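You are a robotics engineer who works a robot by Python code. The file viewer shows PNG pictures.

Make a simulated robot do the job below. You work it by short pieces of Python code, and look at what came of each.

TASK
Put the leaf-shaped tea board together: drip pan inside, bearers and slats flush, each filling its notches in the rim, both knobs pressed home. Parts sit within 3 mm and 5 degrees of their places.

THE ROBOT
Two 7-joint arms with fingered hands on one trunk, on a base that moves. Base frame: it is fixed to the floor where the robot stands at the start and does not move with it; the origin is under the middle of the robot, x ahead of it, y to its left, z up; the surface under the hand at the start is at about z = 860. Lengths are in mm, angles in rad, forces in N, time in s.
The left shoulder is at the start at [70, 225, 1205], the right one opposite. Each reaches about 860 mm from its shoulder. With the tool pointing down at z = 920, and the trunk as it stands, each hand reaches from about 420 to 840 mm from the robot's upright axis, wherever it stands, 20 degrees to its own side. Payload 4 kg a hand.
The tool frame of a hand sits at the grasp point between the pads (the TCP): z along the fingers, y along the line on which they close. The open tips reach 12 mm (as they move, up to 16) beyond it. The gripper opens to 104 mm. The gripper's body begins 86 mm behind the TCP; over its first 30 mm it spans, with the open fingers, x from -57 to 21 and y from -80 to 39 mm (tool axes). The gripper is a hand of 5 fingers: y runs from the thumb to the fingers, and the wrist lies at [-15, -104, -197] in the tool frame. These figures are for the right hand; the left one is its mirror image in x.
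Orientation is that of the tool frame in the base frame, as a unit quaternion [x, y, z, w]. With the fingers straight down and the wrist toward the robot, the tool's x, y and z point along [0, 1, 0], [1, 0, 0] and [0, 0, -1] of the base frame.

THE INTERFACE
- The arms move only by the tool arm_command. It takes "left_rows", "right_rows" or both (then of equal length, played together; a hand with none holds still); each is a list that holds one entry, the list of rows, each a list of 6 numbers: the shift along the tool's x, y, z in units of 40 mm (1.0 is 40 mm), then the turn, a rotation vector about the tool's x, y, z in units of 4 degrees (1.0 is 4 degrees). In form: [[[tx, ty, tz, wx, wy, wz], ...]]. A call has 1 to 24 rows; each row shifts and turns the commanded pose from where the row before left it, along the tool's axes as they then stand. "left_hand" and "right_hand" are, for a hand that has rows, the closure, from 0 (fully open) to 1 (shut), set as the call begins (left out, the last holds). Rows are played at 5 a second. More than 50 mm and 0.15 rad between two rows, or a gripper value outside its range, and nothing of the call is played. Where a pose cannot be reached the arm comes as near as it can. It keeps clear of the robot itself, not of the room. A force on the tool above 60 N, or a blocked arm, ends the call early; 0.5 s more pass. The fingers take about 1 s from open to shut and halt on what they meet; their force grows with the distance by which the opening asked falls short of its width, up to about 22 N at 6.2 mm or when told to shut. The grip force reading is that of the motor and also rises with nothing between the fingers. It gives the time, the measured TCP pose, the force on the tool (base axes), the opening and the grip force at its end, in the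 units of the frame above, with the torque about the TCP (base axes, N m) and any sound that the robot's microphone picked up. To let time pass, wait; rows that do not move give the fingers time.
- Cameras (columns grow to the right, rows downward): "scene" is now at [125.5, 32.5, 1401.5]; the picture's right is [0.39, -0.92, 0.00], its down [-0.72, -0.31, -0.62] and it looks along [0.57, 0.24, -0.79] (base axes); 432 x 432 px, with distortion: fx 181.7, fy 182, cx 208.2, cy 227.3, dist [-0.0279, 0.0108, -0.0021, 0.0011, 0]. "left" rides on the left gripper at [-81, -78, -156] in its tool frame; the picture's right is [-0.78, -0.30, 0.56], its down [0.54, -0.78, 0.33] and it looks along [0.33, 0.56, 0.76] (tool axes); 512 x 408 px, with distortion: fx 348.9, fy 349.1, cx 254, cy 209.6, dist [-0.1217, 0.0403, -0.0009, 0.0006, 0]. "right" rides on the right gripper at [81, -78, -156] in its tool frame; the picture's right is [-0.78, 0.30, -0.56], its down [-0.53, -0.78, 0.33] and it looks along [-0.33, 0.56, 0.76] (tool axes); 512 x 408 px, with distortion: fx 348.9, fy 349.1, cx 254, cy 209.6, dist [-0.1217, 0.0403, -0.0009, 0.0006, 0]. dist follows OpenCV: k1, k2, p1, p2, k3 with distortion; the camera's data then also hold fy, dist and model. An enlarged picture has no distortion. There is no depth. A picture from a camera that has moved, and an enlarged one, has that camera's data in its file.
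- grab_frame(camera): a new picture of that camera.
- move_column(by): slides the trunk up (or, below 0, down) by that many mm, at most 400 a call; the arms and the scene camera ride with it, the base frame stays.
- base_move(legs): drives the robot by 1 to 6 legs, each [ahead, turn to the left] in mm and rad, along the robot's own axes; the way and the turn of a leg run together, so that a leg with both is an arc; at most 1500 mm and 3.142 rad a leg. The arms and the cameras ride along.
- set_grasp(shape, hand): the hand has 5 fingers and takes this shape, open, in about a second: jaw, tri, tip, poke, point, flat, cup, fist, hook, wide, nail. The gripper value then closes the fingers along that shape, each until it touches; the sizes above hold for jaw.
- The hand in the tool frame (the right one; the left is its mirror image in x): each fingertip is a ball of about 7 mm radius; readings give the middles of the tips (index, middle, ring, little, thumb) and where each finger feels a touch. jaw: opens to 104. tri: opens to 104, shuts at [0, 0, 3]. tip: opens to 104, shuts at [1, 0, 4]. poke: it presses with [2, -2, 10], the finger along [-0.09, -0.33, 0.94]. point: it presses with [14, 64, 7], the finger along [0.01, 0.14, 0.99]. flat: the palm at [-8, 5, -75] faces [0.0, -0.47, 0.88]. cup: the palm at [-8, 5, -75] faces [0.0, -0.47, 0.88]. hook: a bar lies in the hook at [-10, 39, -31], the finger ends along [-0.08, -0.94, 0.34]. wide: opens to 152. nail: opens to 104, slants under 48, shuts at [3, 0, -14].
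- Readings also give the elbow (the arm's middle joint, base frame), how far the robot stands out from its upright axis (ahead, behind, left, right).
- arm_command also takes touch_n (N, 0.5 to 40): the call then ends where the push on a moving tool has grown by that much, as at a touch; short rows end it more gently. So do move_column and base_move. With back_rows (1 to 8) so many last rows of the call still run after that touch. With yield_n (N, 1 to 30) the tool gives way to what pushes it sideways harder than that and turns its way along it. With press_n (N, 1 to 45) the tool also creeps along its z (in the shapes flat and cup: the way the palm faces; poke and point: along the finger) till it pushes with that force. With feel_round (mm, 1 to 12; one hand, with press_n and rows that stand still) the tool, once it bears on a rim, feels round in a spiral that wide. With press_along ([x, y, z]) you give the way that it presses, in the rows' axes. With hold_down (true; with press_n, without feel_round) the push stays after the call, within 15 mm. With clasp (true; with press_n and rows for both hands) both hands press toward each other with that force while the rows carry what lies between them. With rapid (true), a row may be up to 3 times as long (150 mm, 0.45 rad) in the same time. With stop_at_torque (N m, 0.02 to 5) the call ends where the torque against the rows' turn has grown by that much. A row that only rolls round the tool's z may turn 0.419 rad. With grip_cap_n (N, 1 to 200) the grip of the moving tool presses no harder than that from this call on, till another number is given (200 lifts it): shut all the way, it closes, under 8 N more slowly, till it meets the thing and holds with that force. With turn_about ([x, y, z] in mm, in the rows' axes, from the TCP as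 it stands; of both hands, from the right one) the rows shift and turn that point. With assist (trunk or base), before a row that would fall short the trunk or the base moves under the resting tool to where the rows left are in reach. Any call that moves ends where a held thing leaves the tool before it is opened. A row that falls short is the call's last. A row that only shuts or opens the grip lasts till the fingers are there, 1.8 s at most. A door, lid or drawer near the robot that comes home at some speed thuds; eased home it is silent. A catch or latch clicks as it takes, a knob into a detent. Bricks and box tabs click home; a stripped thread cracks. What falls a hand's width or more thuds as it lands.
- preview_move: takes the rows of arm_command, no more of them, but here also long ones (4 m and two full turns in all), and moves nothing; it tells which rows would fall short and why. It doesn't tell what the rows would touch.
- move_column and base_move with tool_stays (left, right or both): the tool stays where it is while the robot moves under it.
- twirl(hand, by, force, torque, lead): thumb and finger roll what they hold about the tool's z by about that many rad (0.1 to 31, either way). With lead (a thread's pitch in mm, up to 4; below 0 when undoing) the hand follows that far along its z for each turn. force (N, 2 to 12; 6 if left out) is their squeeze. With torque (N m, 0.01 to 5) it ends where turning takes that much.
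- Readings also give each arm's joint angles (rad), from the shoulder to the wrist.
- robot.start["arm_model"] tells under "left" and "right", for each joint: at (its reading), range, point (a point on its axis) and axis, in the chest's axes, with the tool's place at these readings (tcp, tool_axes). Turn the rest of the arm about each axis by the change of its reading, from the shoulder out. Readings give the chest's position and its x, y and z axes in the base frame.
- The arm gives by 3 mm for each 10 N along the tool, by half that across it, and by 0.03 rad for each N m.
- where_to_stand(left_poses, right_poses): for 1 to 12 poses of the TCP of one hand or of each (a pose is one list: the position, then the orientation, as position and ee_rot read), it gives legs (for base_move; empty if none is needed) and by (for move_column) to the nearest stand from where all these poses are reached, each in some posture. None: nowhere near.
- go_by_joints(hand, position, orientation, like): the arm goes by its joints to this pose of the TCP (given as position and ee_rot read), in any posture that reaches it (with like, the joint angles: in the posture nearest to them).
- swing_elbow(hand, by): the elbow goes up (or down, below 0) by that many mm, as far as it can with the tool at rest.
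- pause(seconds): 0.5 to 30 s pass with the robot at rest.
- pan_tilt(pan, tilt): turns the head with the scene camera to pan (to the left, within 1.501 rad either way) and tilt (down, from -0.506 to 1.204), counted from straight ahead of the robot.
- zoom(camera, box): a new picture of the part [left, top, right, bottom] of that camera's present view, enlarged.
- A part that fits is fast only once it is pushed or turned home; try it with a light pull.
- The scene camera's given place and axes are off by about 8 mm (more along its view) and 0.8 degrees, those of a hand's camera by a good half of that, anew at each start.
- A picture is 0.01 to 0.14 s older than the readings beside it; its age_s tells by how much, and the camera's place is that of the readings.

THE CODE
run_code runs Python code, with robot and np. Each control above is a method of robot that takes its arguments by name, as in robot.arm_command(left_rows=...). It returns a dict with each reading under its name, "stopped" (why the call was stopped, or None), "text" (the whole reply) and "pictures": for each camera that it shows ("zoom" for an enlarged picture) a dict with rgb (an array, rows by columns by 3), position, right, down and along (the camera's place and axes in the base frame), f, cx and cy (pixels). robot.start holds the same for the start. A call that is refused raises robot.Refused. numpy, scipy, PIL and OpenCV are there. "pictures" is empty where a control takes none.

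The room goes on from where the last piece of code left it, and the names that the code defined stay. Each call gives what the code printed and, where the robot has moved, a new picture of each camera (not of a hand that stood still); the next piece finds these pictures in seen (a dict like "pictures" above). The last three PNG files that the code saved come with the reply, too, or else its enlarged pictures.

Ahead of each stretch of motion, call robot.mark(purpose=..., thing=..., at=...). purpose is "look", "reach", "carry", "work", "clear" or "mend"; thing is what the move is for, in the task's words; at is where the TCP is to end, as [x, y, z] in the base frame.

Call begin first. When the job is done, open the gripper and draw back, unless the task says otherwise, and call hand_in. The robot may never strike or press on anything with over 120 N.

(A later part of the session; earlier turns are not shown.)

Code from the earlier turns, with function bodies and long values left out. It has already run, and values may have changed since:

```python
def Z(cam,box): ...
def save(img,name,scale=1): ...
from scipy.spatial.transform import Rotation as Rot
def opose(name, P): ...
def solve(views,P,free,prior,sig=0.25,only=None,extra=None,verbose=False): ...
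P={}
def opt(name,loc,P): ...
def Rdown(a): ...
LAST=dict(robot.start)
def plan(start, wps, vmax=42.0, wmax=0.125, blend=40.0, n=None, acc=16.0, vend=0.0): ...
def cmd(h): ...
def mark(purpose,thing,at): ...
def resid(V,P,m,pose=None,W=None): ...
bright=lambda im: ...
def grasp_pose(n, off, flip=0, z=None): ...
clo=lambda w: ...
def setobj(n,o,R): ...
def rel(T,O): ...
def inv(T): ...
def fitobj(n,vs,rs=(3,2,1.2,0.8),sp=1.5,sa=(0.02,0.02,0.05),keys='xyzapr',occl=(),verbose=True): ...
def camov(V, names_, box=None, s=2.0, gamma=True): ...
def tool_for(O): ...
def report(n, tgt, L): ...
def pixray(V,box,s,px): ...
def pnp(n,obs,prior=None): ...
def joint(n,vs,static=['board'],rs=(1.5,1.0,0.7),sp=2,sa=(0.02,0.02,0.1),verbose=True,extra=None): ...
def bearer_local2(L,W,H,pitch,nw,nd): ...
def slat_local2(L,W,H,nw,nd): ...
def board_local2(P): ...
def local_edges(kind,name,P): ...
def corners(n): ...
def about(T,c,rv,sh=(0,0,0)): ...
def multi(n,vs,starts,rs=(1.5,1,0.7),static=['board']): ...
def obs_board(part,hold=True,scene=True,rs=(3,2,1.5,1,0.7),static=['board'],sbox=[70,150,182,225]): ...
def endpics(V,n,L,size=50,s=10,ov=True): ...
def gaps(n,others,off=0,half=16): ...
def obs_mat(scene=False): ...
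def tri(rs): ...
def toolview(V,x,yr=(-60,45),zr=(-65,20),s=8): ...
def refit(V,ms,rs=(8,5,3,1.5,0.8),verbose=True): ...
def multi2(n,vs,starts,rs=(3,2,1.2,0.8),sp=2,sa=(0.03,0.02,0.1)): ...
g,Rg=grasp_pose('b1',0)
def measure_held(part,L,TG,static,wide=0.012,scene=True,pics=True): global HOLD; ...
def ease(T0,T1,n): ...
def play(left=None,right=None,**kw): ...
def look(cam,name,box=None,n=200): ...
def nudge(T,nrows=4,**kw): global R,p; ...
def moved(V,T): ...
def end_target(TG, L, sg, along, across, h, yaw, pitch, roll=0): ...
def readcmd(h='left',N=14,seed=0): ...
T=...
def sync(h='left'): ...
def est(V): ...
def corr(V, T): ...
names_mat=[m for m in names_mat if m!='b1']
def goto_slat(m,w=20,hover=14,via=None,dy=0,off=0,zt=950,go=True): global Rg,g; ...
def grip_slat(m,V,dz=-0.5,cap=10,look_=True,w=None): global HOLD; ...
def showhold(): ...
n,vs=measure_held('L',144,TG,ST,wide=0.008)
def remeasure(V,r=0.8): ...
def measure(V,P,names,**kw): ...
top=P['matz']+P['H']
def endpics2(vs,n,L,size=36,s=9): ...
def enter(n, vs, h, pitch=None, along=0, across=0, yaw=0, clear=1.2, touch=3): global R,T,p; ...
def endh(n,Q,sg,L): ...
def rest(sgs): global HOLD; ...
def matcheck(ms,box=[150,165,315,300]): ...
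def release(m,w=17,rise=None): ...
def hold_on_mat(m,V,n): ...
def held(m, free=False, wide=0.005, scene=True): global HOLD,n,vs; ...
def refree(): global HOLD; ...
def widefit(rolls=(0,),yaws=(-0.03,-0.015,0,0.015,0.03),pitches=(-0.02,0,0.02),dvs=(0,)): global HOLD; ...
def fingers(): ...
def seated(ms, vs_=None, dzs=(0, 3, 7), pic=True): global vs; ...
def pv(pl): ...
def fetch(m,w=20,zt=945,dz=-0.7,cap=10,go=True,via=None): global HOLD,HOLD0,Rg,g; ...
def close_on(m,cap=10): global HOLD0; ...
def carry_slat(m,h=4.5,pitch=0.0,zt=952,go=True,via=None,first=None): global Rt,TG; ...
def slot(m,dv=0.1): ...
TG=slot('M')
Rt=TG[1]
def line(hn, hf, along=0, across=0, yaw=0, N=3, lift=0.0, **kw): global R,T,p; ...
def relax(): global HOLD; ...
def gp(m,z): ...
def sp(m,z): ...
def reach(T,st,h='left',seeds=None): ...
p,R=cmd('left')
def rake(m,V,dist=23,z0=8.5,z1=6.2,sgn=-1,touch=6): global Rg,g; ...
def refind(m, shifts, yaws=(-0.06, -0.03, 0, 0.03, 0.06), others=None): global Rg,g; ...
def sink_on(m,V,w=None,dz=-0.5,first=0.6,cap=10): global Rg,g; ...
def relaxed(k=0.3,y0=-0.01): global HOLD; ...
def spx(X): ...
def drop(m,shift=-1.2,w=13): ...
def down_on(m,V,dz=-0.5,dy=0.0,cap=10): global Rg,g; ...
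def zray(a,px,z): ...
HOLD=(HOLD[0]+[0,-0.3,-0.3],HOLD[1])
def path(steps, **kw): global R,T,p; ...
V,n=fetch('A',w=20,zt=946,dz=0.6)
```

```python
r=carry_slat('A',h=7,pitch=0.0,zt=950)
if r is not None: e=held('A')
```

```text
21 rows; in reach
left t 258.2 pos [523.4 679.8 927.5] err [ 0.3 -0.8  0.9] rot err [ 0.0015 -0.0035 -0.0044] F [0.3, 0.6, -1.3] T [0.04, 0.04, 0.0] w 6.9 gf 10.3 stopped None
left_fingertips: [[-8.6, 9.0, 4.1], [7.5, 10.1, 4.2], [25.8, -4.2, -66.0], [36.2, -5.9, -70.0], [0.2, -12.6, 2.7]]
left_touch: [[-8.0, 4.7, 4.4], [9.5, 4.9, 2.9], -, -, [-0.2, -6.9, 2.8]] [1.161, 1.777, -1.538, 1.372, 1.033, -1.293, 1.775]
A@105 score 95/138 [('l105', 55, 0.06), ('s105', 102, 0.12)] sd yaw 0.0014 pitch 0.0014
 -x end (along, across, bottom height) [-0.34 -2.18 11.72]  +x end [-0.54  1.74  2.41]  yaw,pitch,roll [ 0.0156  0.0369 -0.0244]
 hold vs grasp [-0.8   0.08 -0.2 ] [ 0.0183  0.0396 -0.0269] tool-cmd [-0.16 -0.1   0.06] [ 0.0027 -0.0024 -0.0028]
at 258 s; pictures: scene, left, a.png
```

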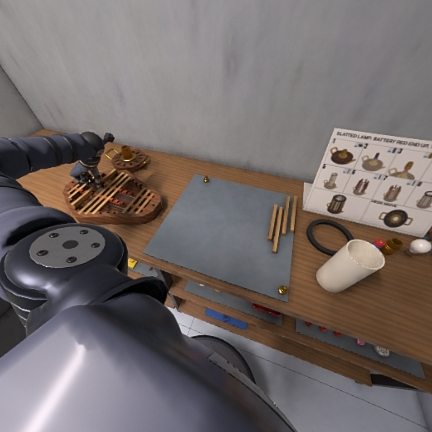

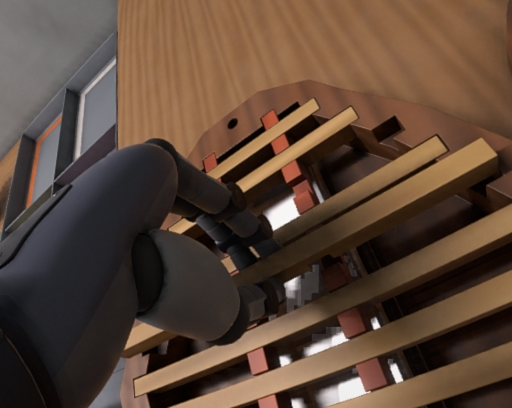

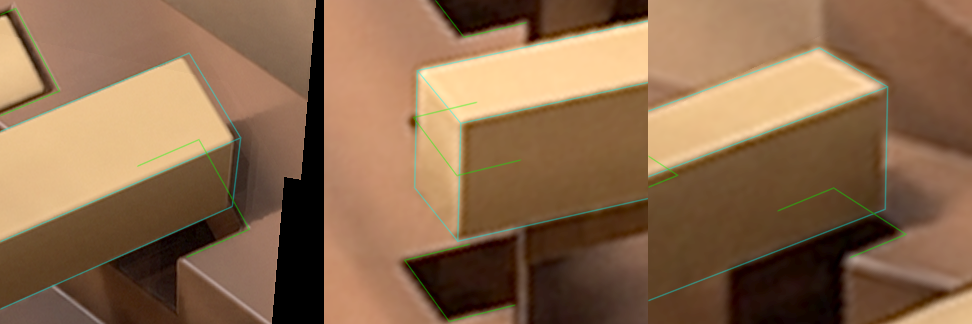

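```python
r=line(4.2,1.5,along=-0.2,N=3)
e=held('A'); moved(vs[0],T)
```

```text
left t 259.3 pos [522.1 681.2 921.3] err [-0.9  0.8 -1.1] rot err [ 0.0029 -0.0013 -0.0005] F [0.2, -0.4, 0.7] T [-0.03, 0.03, -0.02] w 6.9 gf 10.0 stopped None
A@106 score 100/139 [('l106', 56, 0.06), ('s106', 104, 0.1)] sd yaw 0.0013 pitch 0.0013
 -x end (along, across, bottom height) [-0.17  0.82  4.16]  +x end [-0.19  1.4   0.89]  yaw,pitch,roll [0.0023 0.013  0.0034]
 hold vs grasp [-0.99 -0.08 -0.54] [ 0.019   0.041  -0.0247] tool-cmd [-0.37  1.12 -0.61] [ 0.0039 -0.0015 -0.0012]
moved [-0.26  1.11 -4.88] [ 0.0259 -0.0252 -0.0146] asked [-0.12 -0.12 -4.22] [ 0.0246 -0.026  -0.0161]
at 259 s; pictures: scene, left, a.png
```

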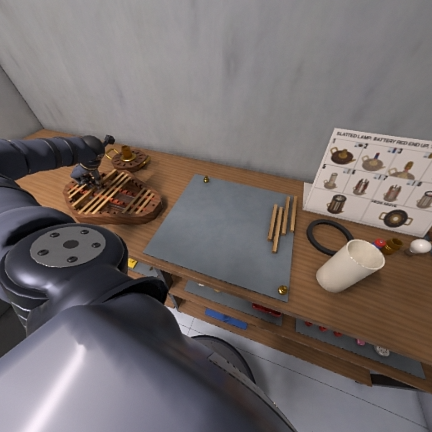

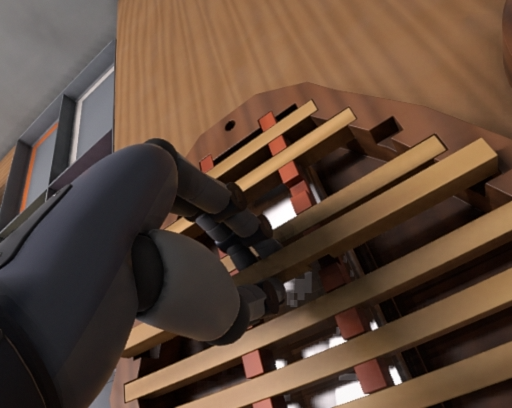

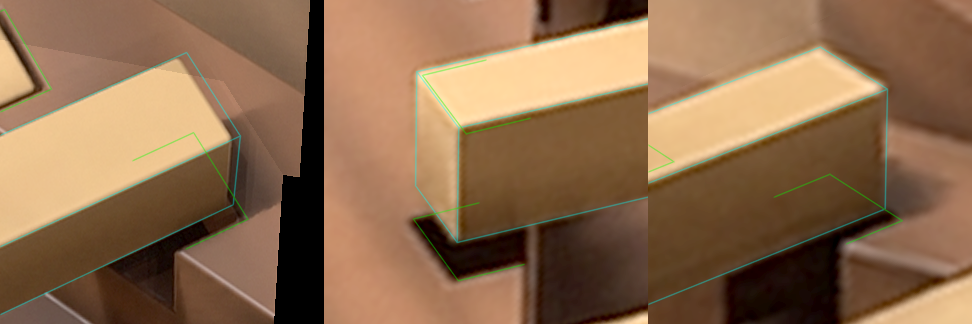

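```python
def alongfit(das=(-1.6,-0.8,0,0.8)):
    global HOLD
    O=opose(n,P); L=P[n.split('@')[0]+'.L']; res=[]
    for da in das:
        setobj(n,O[0]+O[1][:,0]*da,O[1]); fitobj(n,vs,rs=(0.7,0.6),verbose=False)
        e=np.concatenate([resid(V,P,q) for V in vs for q in V['meas'] if q['name']==n]); sc=float(np.exp(-(e/0.2)**2).sum())
        res.append((sc,len(e),opose(n,P))); print(da,round(sc,1),len(e),np.round(rel(TG,opose(n,P))[0],2))
    best=max(res,key=lambda x:x[0]); setobj(n,*best[2]); HOLD=rel(est(vs[0]),opose(n,P))
    save(np.concatenate([endpics(vs[0],n,L,36,9)[:,324:]]+[endpics(V,n,L,36,9) for V in vs[1:]],1),'a.png')
    return report(n,TG,L)
e=alongfit()
a=Z('left',[455,125,512,195]); save(bright(a['rgb']),'b.png',1.5)
```

```text
-1.6 98.2 134 [-1.08  1.1  17.91]
-0.8 97.4 132 [-1.06  1.09 17.92]
0 100.9 142 [1.000e-02 1.050e+00 1.794e+01]
0.8 100.5 138 [ 0.09  1.09 17.9 ]
 -x end (along, across, bottom height) [-0.18  0.8   4.18]  +x end [-0.2  1.4  0.9]  yaw,pitch,roll [0.0024 0.013  0.0034]
at 259 s; pictures: a.png, b.png
```

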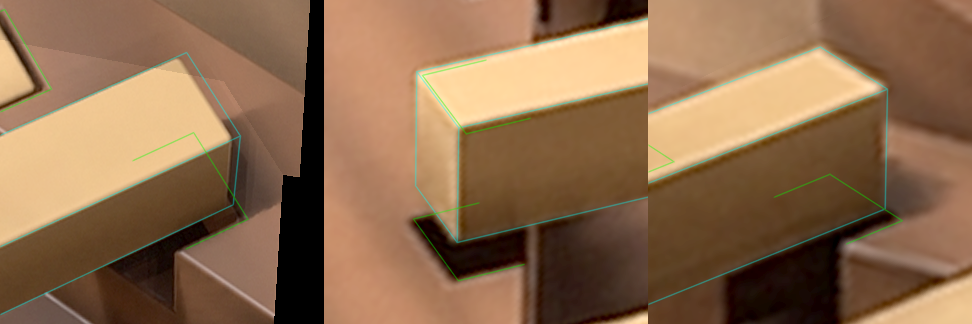

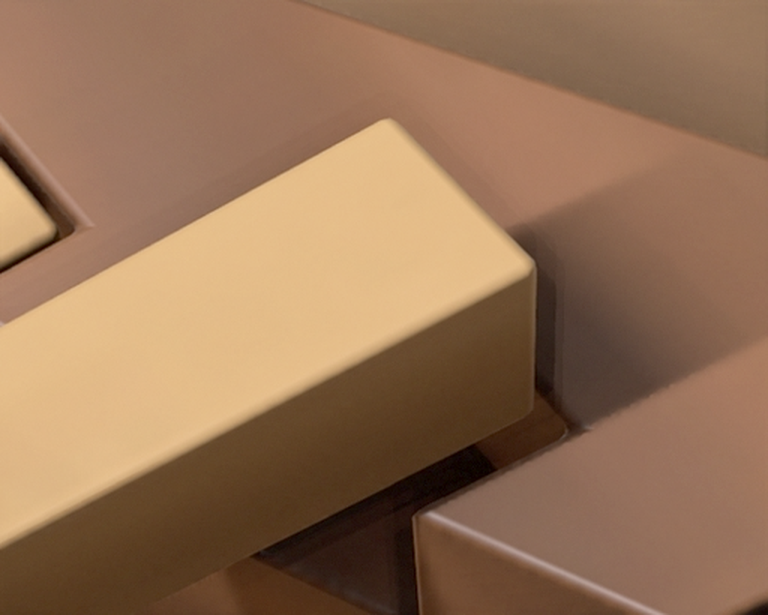

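```python
e=alongfit((-1.2,))
r=path([(0.4,-1.1,0.1,-0.002,0),(0.5,-1.15,-1.2,-0.002,0),(0.6,-1.15,-2.6,-0.002,0)],touch_n=2.5)
e=held('A'); moved(vs[0],T)
```

```text
-1.2 97.4 132 [-1.06  1.09 17.92]
 -x end (along, across, bottom height) [-1.24  0.94  4.07]  +x end [-1.26  1.33  0.96]  yaw,pitch,roll [0.0016 0.0124 0.0031]
left t 260.2 pos [524.3 681.1 918.9] err [ 0.7  1.8 -0.9] rot err [ 0.003  -0.0032 -0.0005] F [-0.8, -0.5, 1.5] T [-0.03, -0.02, 0.0] w 7.2 gf 10.1 stopped None
A@107 score 101/137 [('l107', 52, 0.05), ('s107', 101, 0.09)] sd yaw 0.0014 pitch 0.0014
 -x end (along, across, bottom height) [0.66 4.25 0.03]  +x end [ 0.49 -4.99  0.32]  yaw,pitch,roll [-0.0367 -0.0011  0.0059]
 hold vs grasp [-0.34 -0.35 -0.67] [-0.0194  0.027  -0.0229] tool-cmd [ 0.21  1.09 -0.46] [ 0.0035 -0.0027  0.0005]
moved [ 1.17 -1.21 -2.45] [-0.0004 -0.0012 -0.0003] asked [ 0.6  -1.15 -2.6 ] [-0.    -0.    -0.002]
at 260 s; pictures: scene, a.png
```

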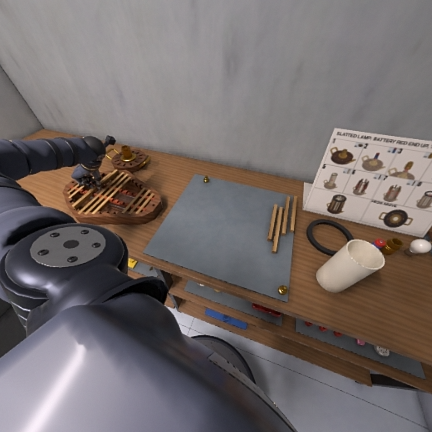

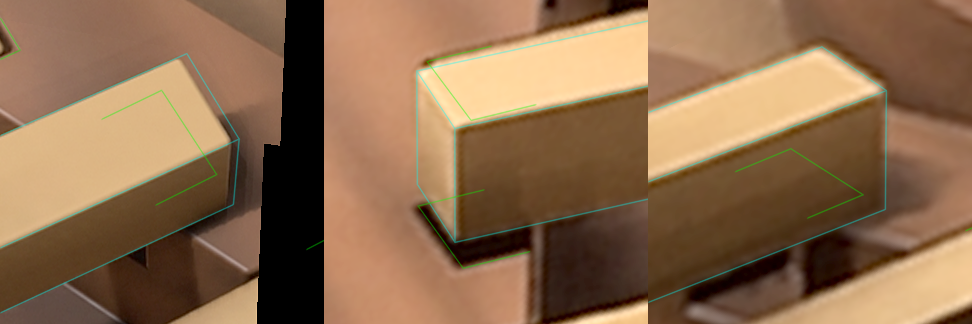

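```python
mark('mend','slat',cmd('left')[0]+[0,0,2.5])
r=path([(-0.3,0.1,1.6,0.004,0),(-0.9,0.3,2.8,0.012,0.002)])
fingers()
e=held('A'); moved(vs[0],T)
```

```text
left t 261.1 pos [523.3 680.6 922.8] err [0.6 1.  0.2] rot err [ 0.0049 -0.0033 -0.0025] F [-0.1, 0.3, 0.4] T [0.0, -0.01, 0.02] w 7.6 gf 9.7 stopped None
grip_width: 7.6 | gripper_force: 9.7 | shape: tri | fingertips: [[-8.6, 9.0, 4.1], [7.5, 10.1, 4.2], [25.8, -4.2, -66.0], [36.2, -5.9, -70.0], [2.2, -12.7, 2.3]] | touch: [[-7.9, 4.6, 5.3], [8.4, 5.2, 3.1], -, -, [-0.3, -6.8, 2.7]]
A@108 score 97/139 [('l108', 53, 0.05), ('s108', 101, 0.1)] sd yaw 0.0014 pitch 0.0014
 -x end (along, across, bottom height) [-0.09  1.62  3.01]  +x end [-0.14 -3.21  1.17]  yaw,pitch,roll [-0.0191  0.0073 -0.0025]
 hold vs grasp [-0.56 -0.1  -0.27] [-0.0113  0.0343 -0.0324] tool-cmd [ 0.36  0.23 -0.96] [ 0.005  -0.0033 -0.0023]
moved [-0.78 -0.58  2.3 ] [0.0014 0.0013 0.0092] asked [-0.9   0.29  2.8 ] [-0.     0.002  0.012]
at 261 s; pictures: scene, a.png
```

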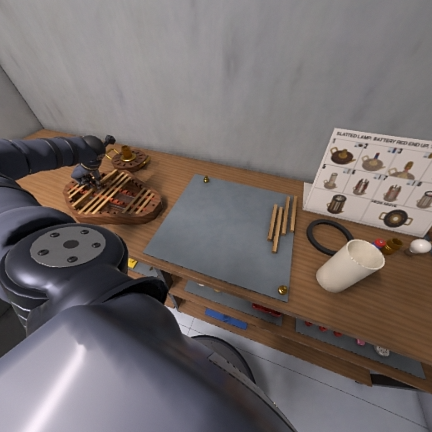

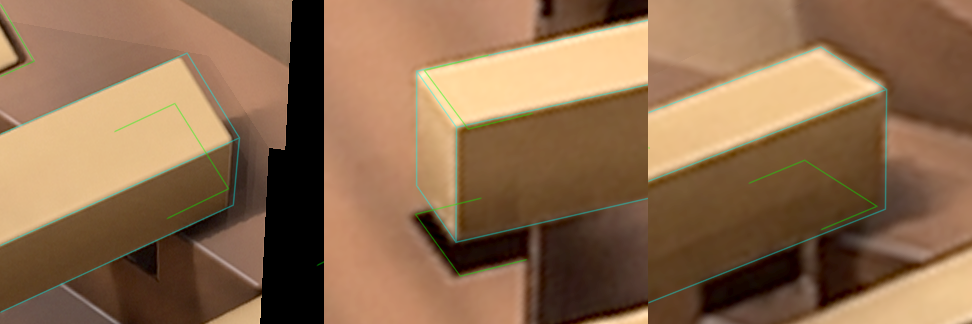

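```python
r=line(5.2,1.4,along=-1.0,N=3,lift=0.4)
e=held('A'); moved(vs[0],T)
```

```text
left t 261.9 pos [523.2 679.7 923.2] err [ 1.3 -0.6 -0.6] rot err [-0.0018 -0.0039  0.0005] F [0.2, 0.4, -0.4] T [-0.03, -0.01, 0.0] w 7.6 gf 9.8 stopped None
A@109 score 97/136 [('l109', 53, 0.06), ('s109', 103, 0.08)] sd yaw 0.0014 pitch 0.0014
 -x end (along, across, bottom height) [-1.07  0.14  5.08]  +x end [-1.08  0.63  2.27]  yaw,pitch,roll [ 0.0019  0.0111 -0.0006]
 hold vs grasp [-0.44 -0.28 -0.64] [-0.0123  0.0313 -0.0266] tool-cmd [ 0.3   0.81 -0.95] [-0.0013 -0.0045  0.0008]
moved [-0.82  1.34  1.22] [-0.0038  0.0069  0.0222] asked [-0.79  0.75  1.21] [0.0025 0.0078 0.0191]
at 262 s; pictures: scene, a.png
```

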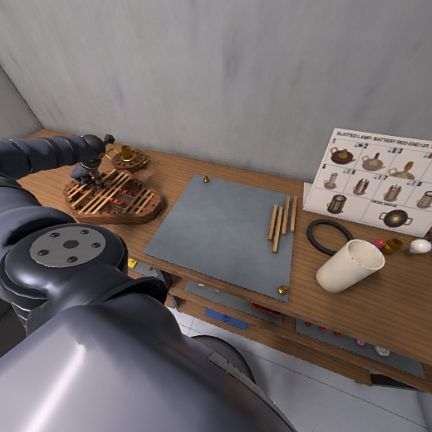

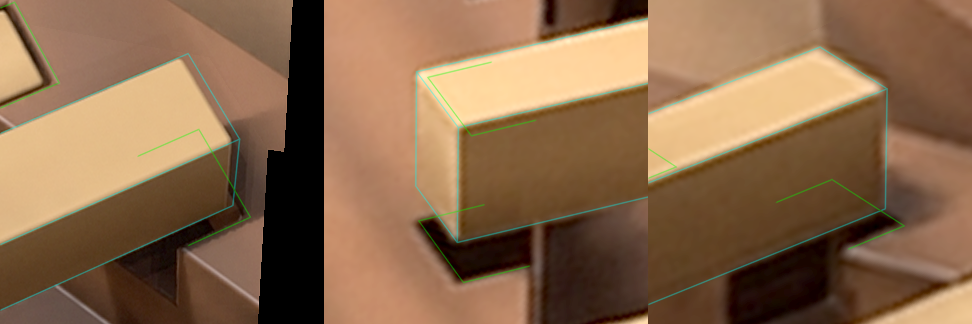

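```python
mark('carry','slat',cmd('left')[0]+[0,0,-13])
r=path([(0,-0.55,-1.0,0,0.002),(0,-0.55,-2.0,0,0.004),(0,-0.55,-2.8,0,0.005)],touch_n=2.5)
e=held('A'); moved(vs[0],T)
```

```text
left t 262.8 pos [523.  680.3 920.1] err [ 1.   0.6 -0.9] rot err [ 0.0059 -0.0005  0.0027] F [0.1, 0.3, 0.1] T [0.01, 0.04, -0.01] w 7.6 gf 9.9 stopped None
A@110 score 97/136 [('l110', 53, 0.05), ('s110', 100, 0.11)] sd yaw 0.0014 pitch 0.0014
 -x end (along, across, bottom height) [-1.38 -0.01  3.71]  +x end [-1.45  0.89 -2.26]  yaw,pitch,roll [0.0036 0.0237 0.0003]
 hold vs grasp [-0.5  -0.22 -0.56] [-0.0113  0.0341 -0.0326] tool-cmd [ 0.01  1.33 -1.01] [0.0053 0.0006 0.0012]
moved [-0.22 -0.02 -2.86] [0.0068 0.0098 0.0005] asked [ 0.03 -0.55 -2.8 ] [ 0.     0.005 -0.   ]
at 263 s; pictures: scene, a.png
```

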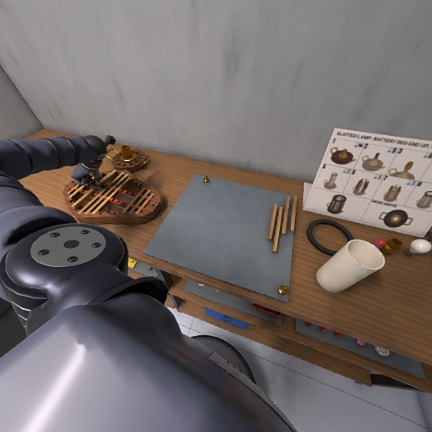

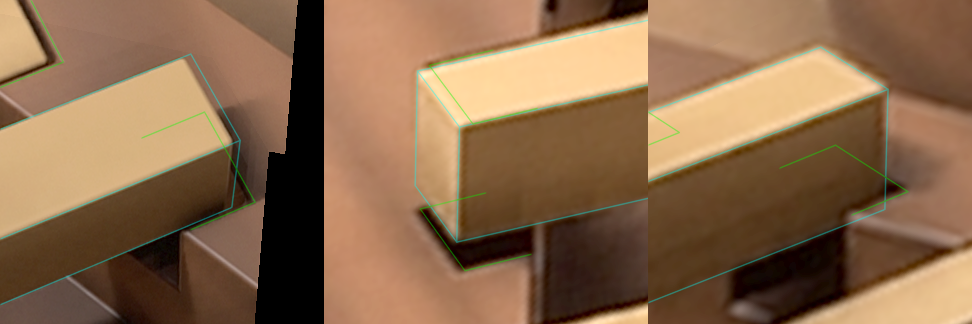

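```python
r=path([(1.3,0,-0.7,0,-0.004),(1.45,0,-1.9,0,-0.012),(1.45,0,-3.2,0,-0.02)],touch_n=3)
e=held('A'); moved(vs[0],T)
```

```text
left t 263.6 pos [524.1 679.  918.6] err [ 0.8 -0.8  0.8] rot err [0.002  0.0014 0.0003] F [-1.5, 0.0, 0.6] T [0.0, 0.0, 0.01] w 7.7 gf 9.9 stopped None
A@111 score 99/137 [('l111', 53, 0.05), ('s111', 101, 0.09)] sd yaw 0.0013 pitch 0.0014
 -x end (along, across, bottom height) [ 0.56 -0.26 -0.45]  +x end [ 0.55  0.4  -2.69]  yaw,pitch,roll [ 0.0026  0.0089 -0.0058]
 hold vs grasp [-0.24 -0.04 -0.44] [-0.0117  0.0373 -0.0356] tool-cmd [0.78 0.92 0.02] [0.0021 0.0025 0.0007]
moved [ 2.05 -0.45 -2.19] [-0.0031 -0.018  -0.0006] asked [ 1.32 -0.   -3.21] [-0.   -0.02 -0.  ]
at 264 s; pictures: scene, a.png
```

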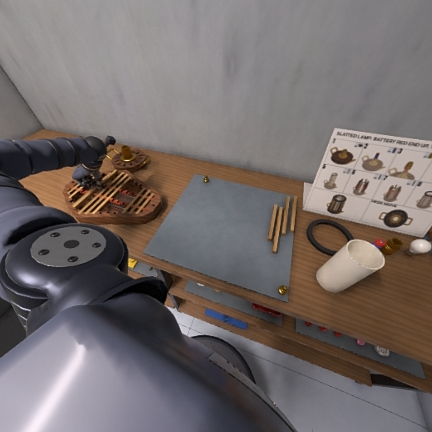

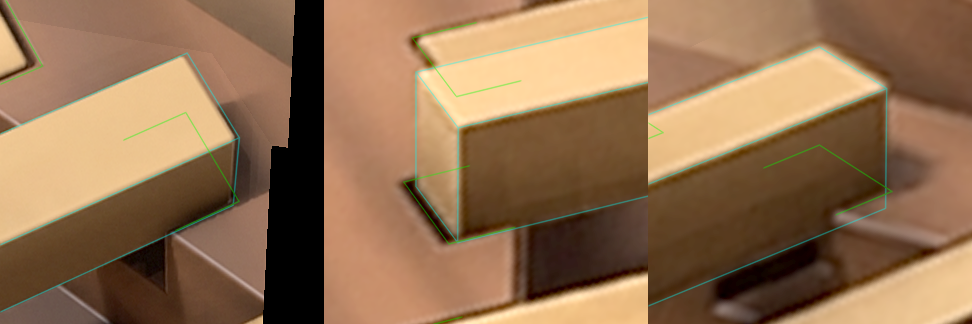

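```python
r=path([(-0.45,0.25,-0.6,0,-0.001),(-0.5,0.25,-2.0,0,-0.005),(-0.5,0.2,-3.4,0,-0.007)],touch_n=3)
e=held('A'); moved(vs[0],T)
```

```text
left t 264.7 pos [522.8 679.5 913.5] err [ 0.1 -0.5 -0.9] rot err [0.0061 0.0026 0.0004] F [-0.4, -0.7, -0.4] T [0.0, -0.04, 0.02] w 7.7 gf 9.7 stopped None
A@112 score 100/136 [('l112', 52, 0.04), ('s112', 102, 0.09)] sd yaw 0.0013 pitch 0.0014
 -x end (along, across, bottom height) [-0.29  0.27 -6.06]  +x end [-0.29  0.43 -5.26]  yaw,pitch,roll [ 0.0006 -0.0032  0.003 ]
 hold vs grasp [-0.44 -0.24 -0.48] [-0.0128  0.0336 -0.031 ] tool-cmd [ 0.09  1.03 -0.71] [ 0.0063  0.0013 -0.0001]
moved [-1.23  0.34 -4.14] [ 0.0041 -0.0085 -0.0008] asked [-0.55  0.2  -3.4 ] [-0.    -0.007  0.   ]
at 265 s; pictures: scene, left, a.png
```

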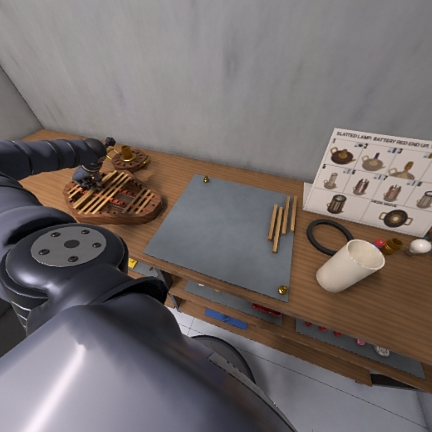

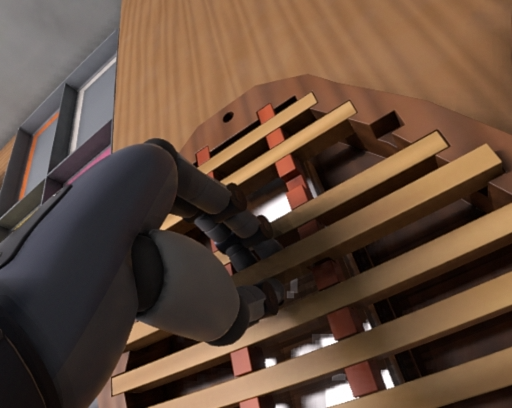

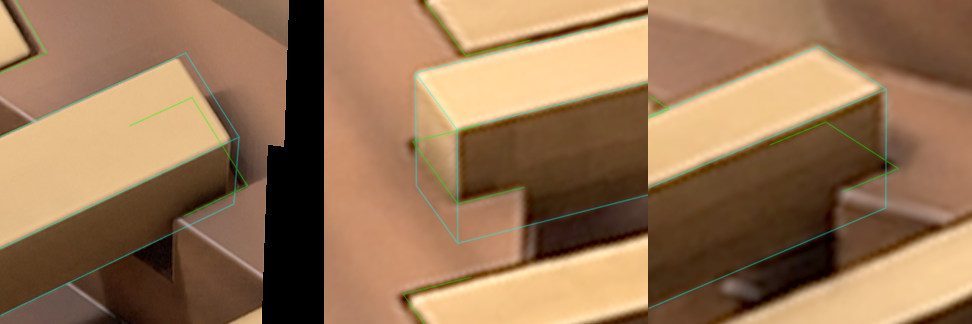

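```python
o=drop('A',shift=0.0)
print([ (m,np.round(opose(m,P)[0],1),round(P[m+'.a'],3)) for m in names_mat])
```

```text
left t 266.4 pos [521.3 680.  930.2] err [-1.4  0.  -0.2] rot err [0.0061 0.0026 0.0004] F [0.1, 0.5, -0.5] T [0.02, 0.01, 0.02] w 12.7 gf 0.1 stopped None
grip_width: 12.7 | gripper_force: 0.1 | shape: tri | fingertips: [[-8.7, 14.5, 3.4], [8.9, 12.4, 4.2], [24.9, -7.4, -56.6], [35.7, -8.1, -61.0], [0.0, -13.2, 3.3]] | 
A score 58/80 top at near end [-0.2  0.3 -0.2] far end [-0.2  0.1 -0.1]
[('E', array([666.9, -31.8, 883.7]), 0.062), ('F', array([641.6, -55.4, 883.7]), 0.062), ('G', array([722.7, -72.3, 883.7]), 0.063), ('H', array([743.9, -98.9, 883.7]), 0.058)]
at 266 s; pictures: scene, left, a.png
```

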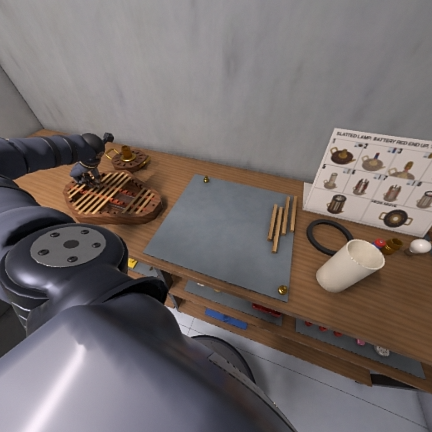

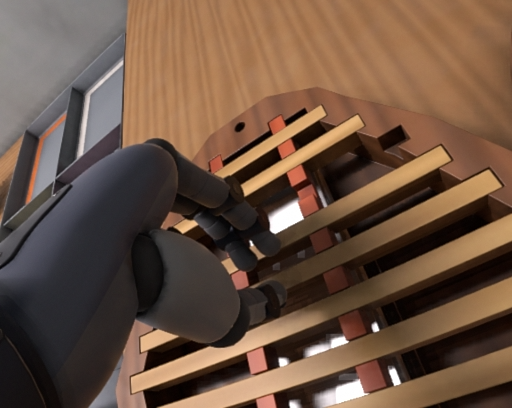

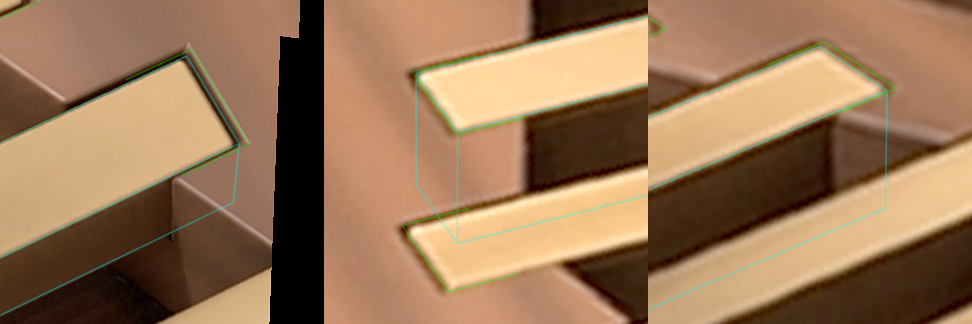

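```python
for m in 'EFGH': P[m+'.a']=P[m+'.a']-np.pi
print(gaps('E',names_mat))
Rmid=Rdown(0.05)
def viaturn(a,b,z=948): 
    c=(np.array(a[:2])+np.array(b[:2]))/2; return [(np.array([c[0],c[1],z]),Rmid)]
V=goto_slat('E',w=20,hover=13,dy=-5.5,zt=945,via=viaturn(cmd('left')[0],opose('E',P)[0],945))
if V is not None:
    fingers(); print(LAST['left_joint angles'])
    save(camov(V,names_mat,[170,60,512,370],2.0),'a.png')
```

```text
[('F', 10.0, [-81.0, 135.0]), ('G', 32.0, [-155.0, 49.0])]
27 rows; in reach
left t 273.5 pos [668.6 -26.3 894.3] err [ 2.6 -0.1 -2.2] rot err [0.0039 0.0021 0.002 ] F [0.3, 0.3, -0.6] T [0.01, 0.02, 0.01] w 20.0 gf 0.0 stopped None
n 54 med|e| 0.058 inl 0.96
l114 [ 0.0006  0.0013 -0.0005 -0.4478 -0.2627  0.2663] [-0.3  0.4  0.1 -0.1 -0.6  0.5]
E score 28.1/32 moved [0.04 0.05] -0.0011
off grasp (tool axes) [  1.87  -0.25 -10.71] [0.0037 0.001  0.0041] vs cmd [ 2.32  0.22 -2.09] [('F', 10.0, [-81.0, 135.0]), ('G', 31.9, [-155.0, 49.0])]
grip_width: 20.0 | gripper_force: 0.0 | shape: tri | fingertips: [[-7.7, 17.1, 3.9], [8.7, 16.3, 4.0], [25.0, -7.4, -55.7], [35.7, -8.1, -61.0], [0.4, -18.1, 3.1]] | 
[1.227, 0.731, -1.358, 1.361, 1.742, -0.986, -0.733]
at 273 s; pictures: scene, left, a.png
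```

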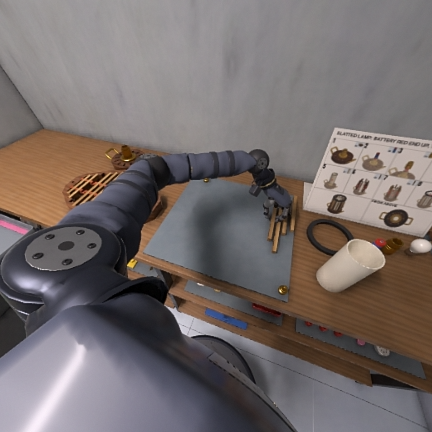

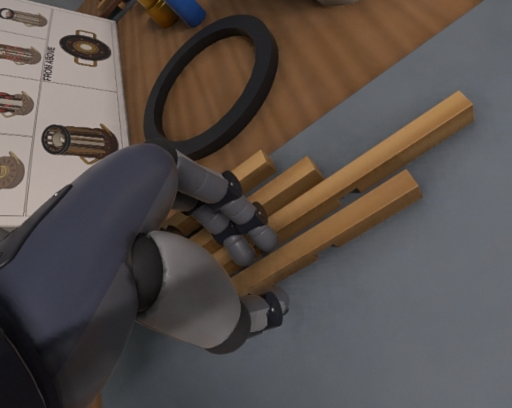

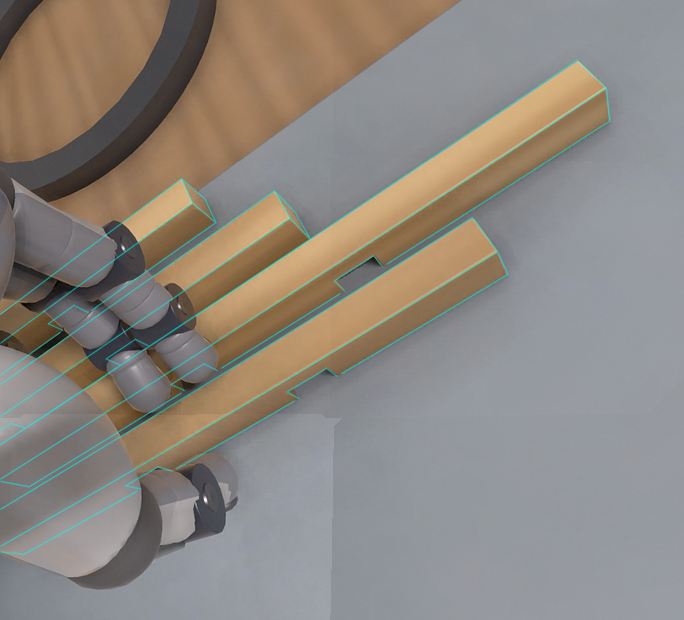

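```python
def rake2(m,V,prof=((0,8.5),(1.5,7.0),(4,6.0),(8,3.9),(12,1.7),(17,0.2),(22,-0.2)),dy=-5.5,touch=6):
    global g,Rg
    g,Rg=grasp_pose(m,0); y=Rg[:,1]
    pl=[corr(V,(np.array([*(g+y*(dy-d))[:2],top+z]),Rg)) for d,z in prof]
    mark('work','slat',np.array([*(g+y*(dy-prof[-1][0]))[:2],top]))
    r=play(pl,touch_n=touch)
    if r['stopped']: sync()
    fingers()
    return r
r=rake2('E',V)
V=refind('E',(-16,-20,-24,-28),others=['F'])
```

```text
left t 275.9 pos [664.2  -4.7 883.9] err [ 1.4 -0.1 -1.7] rot err [-0.0023  0.0008 -0.0019] F [0.3, -0.4, 0.7] T [-0.01, 0.0, 0.01] w 21.2 gf 0.0 stopped None
grip_width: 21.2 | gripper_force: 0.0 | shape: tri | fingertips: [[-7.7, 17.1, 3.9], [9.5, 18.0, 4.3], [25.0, -7.4, -55.7], [35.7, -8.1, -61.0], [0.4, -18.1, 3.1]] | 
E score 10/12 moved along -0.1 across -26.8 yaw -0.015
F score 19/22 moved along 0.6 across 1.4 yaw -0.008
off grasp (tool axes) [-1.13 -0.32  0.16] [-0.0045 -0.0022  0.0118] [('F', 38.4, [-81.0, 135.0])]
at 276 s; pictures: scene, left, a.png
```

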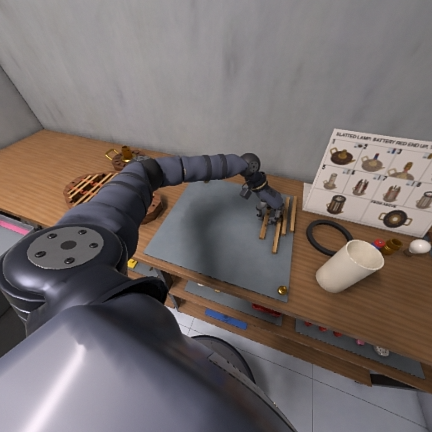

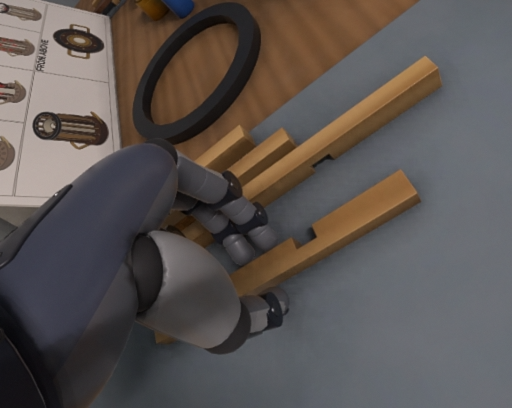

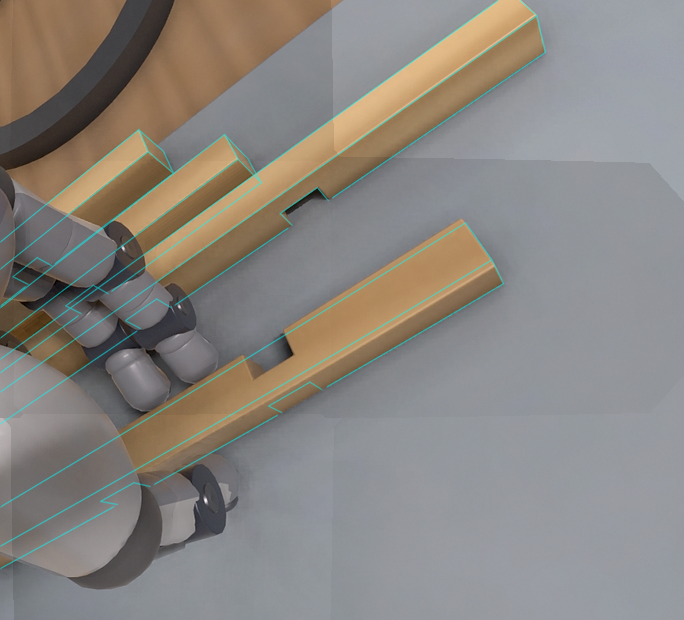

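```python
O=opose('E',P); n='E@t'; best=None
for s in (-3,0,3):
    c=O[0]+O[1][:,1]*(s-7.7); c[2]=P['matz']+P['W']/2
    setobj(n,c,O[1]@Rot.from_euler('X',np.pi/2).as_matrix()); ks=[n+'.'+k for k in 'xya']
    pr={k:(P[k],sd) for k,sd in zip(ks,(3,3,0.04))}
    for r_ in (2.5,1.5,0.8):
        measure(V,P,[n],r=r_); solve([V],P,ks,pr,sig=max(0.2,r_*0.15),only=[n])
    e=np.concatenate([resid(V,P,q) for q in V['meas'] if q['name']==n]); sc=float(np.exp(-(e/0.25)**2).sum())
    if best is None or sc>best[0]: best=(sc,len(e),opose(n,P))
setobj(n,*best[2]); print(best[:2],[round(float(P[n+'.'+k]),3) for k in 'xyzapr'])
A=est(V); tl=lambda X:np.round(A[1].T@(X-A[0]),1)
for x in (-9,9): print('pivot edge',tl(opt(n,(x,-6,-15.4),P)),'thumb-side upper edge',tl(opt(n,(x,6,0),P)))
print('F face',tl(opt('F',(-25,-6,0),P)))
save(camov(V,[n,'F'],[170,60,512,370],2.0),'a.png')
```

```text
(14.346890630395388, 18) [664.945, 0.877, 874.189, -3.096, 0.0, 1.571]
pivot edge [ 9.9  9.8 15.4] thumb-side upper edge [10.1 -5.6  3.3]
pivot edge [-8.1  9.6 15.3] thumb-side upper edge [-7.9 -5.8  3.3]
F face [-1.  44.7  0. ]
at 276 s; pictures: a.png
```

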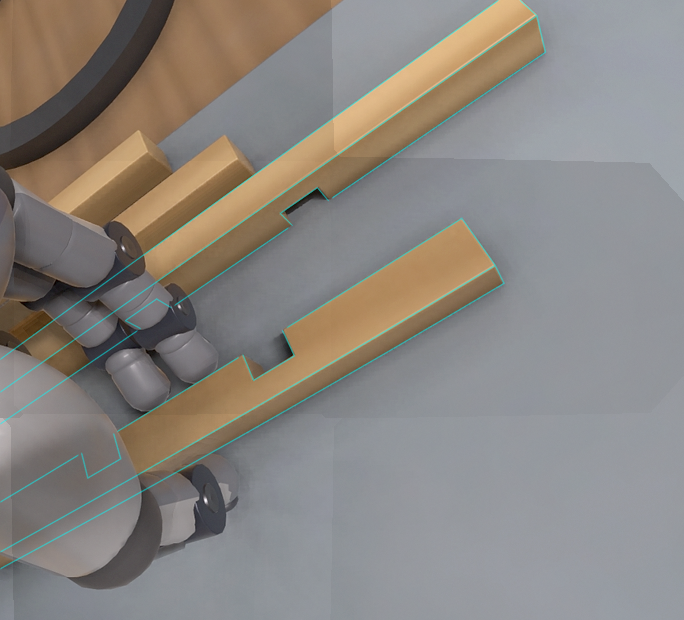

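```python
c=cmd('left'); y=A[1][:,1]; mark('mend','slat',c[0]+y*23+[0,0,10.5])
r=play([(c[0]+y*a+[0,0,b],c[1]) for a,b in [(3,-1.2),(6,-1.4),(9.3,2.0),(13,5.0),(17,7.4),(21,9.2),(22.5,11)]],touch_n=6)
if r['stopped']: sync()
fingers()
a0=P['E@t.a']; piv=opt('E@t',(0,-6,-15.4),P)
P['E.x'],P['E.y'],P['E.a']=piv[0]-6*np.sin(a0),piv[1]+6*np.cos(a0),a0
V=refind('E',(-3,0,3,6),others=['F'])
```

```text
left t 277.7 pos [665.6 -26.5 895.9] err [ 1.5  0.5 -0.8] rot err [-0.0003  0.0008 -0.0019] F [-0.3, 0.0, 0.7] T [-0.03, -0.01, 0.01] w 21.2 gf 0.0 stopped None
grip_width: 21.2 | gripper_force: 0.0 | shape: tri | fingertips: [[-7.7, 17.1, 3.9], [8.3, 17.2, 4.2], [25.0, -7.4, -55.7], [35.7, -8.1, -61.0], [0.4, -18.1, 3.1]] | 
E score 8/10 moved along -0.2 across -5.8 yaw 0.009
F score 21/23 moved along 0.3 across 0.3 yaw -0.006
off grasp (tool axes) [ -1.28  11.6  -10.91] [-0.0038 -0.0018  0.0016] [('F', 29.2, [-81.0, 135.0])]
at 278 s; pictures: scene, left, a.png
```

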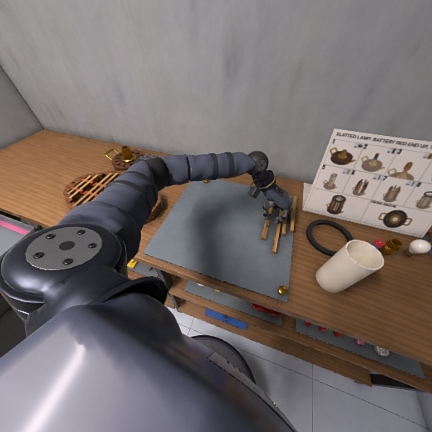

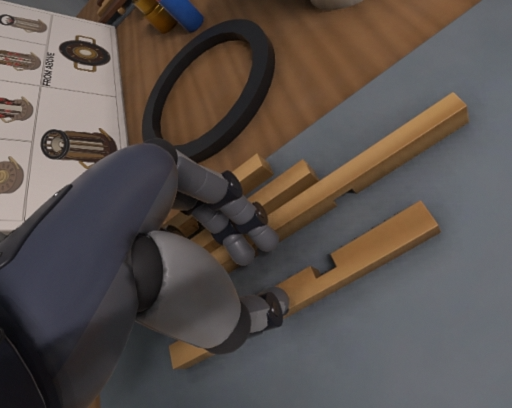

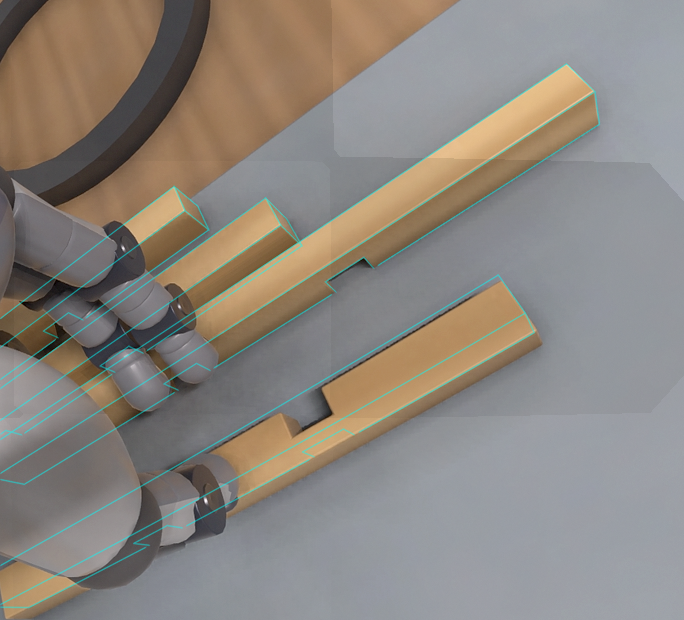

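```python
def lyingfit(n,V,shifts=(0,2,4,6),roll=np.pi/2):
    O=opose(n,P); best=None; a0=P[n+'.a']; yv=np.array([-np.sin(a0),np.cos(a0),0])
    for s in shifts:
        setobj(n,O[0]+yv*s,O[1]); ks=[n+'.'+k for k in 'xya']
        pr={k:(P[k],sd) for k,sd in zip(ks,(3,3,0.04))}
        for r_ in (2.5,1.5,0.8):
            measure(V,P,[n],r=r_); solve([V],P,ks,pr,sig=max(0.2,r_*0.15),only=[n])
        e=np.concatenate([resid(V,P,q) for q in V['meas'] if q['name']==n]); sc=float(np.exp(-(e/0.25)**2).sum())
        if best is None or sc>best[0]: best=(sc,len(e),opose(n,P))
    setobj(n,*best[2]); print(best[:2],'slid',round((best[2][0]-O[0])@yv,1),'yaw',round(P[n+'.a']-a0,3))
lyingfit('E@t',V)
A=est(V); print('pivot edge',tl(opt(n,(0,-6,-15.4),P)),'thumb-side upper edge',tl(opt(n,(0,6,0),P)))
save(camov(V,[n,'F'],[170,200,400,370],3.0),'a.png')
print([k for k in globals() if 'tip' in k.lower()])
a=Z('scene',[250,190,300,240]); save(bright(a['rgb']),'b.png',2)
```

```text
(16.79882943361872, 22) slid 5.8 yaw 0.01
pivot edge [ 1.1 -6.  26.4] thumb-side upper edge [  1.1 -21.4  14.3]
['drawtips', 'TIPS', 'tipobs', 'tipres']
at 278 s; pictures: a.png, b.png
```

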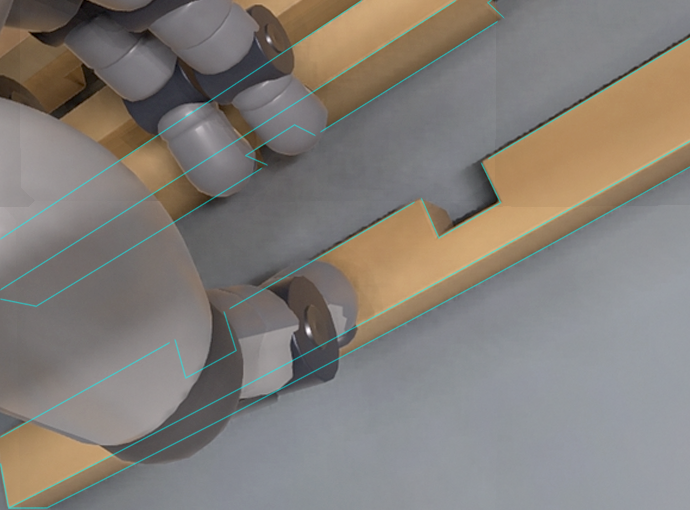

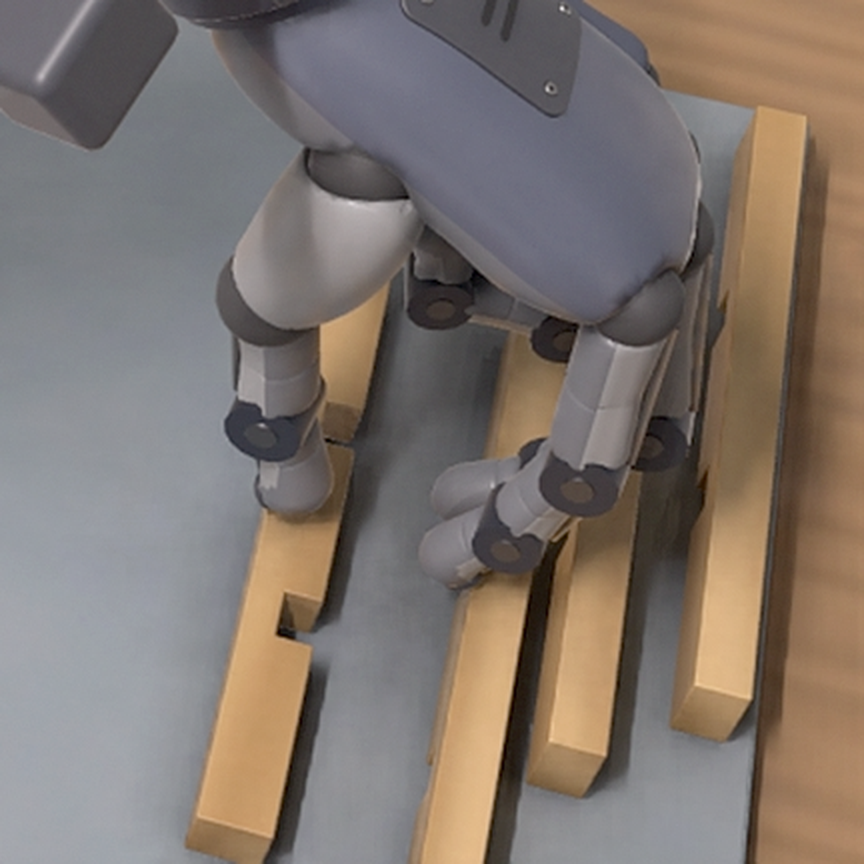

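```python
names_mat.remove('E')
g,Rg=grasp_pose('F',52); print(g,gaps('F',names_mat,52))
t=np.array([g[0],g[1],top+12]); T=corr(V,(t,Rg)); c=cmd('left')
pl=plan(c,[(c[0]+[-4,0,11],c[1]),(T[0]+[6,2,9],T[1]),T],blend=8,vmax=35,acc=14)
pv(pl); mark('reach','slat',[g[0],g[1],top])
r=play(pl,lh=clo(17)); fingers()
V=obs_mat(); refit([V],['F']); g,Rg=grasp_pose('F',52); A=est(V)
print('off grasp',np.round(Rg.T@(A[0]-g),2),np.round(Rot.from_matrix(A[1]@Rg.T).as_rotvec(),4))
save(camov(V,names_mat+['E@t'],[100,60,442,400],2.0),'a.png')
```

```text
[588.89678311 -59.67693153 883.67214529] []
5 rows; in reach
left t 279.1 pos [588.3 -60.7 895. ] err [ 0.5 -0.3 -2.8] rot err [ 0.0039 -0.0027 -0.0012] F [0.1, -0.2, -0.1] T [0.01, 0.01, -0.02] w 14.9 gf 0.0 stopped None
grip_width: 14.9 | gripper_force: 0.0 | shape: tri | fingertips: [[-8.7, 14.5, 4.5], [9.1, 16.2, 4.4], [25.0, -7.4, -55.7], [36.3, -8.2, -61.8], [0.0, -16.8, 3.5]] | 
n 23 med|e| 0.052 inl 0.96
l117 [ 0.001   0.0004  0.0019 -0.012  -0.2801 -0.2722] [ 1.   0.4 -0.1 -0.1  0.   0.6]
F score 31.2/38 moved [0.08 0.  ] 0.0003
off grasp [  0.23   0.72 -11.21] [ 0.0038 -0.0018  0.0009]
at 279 s; pictures: scene, left, a.png
```

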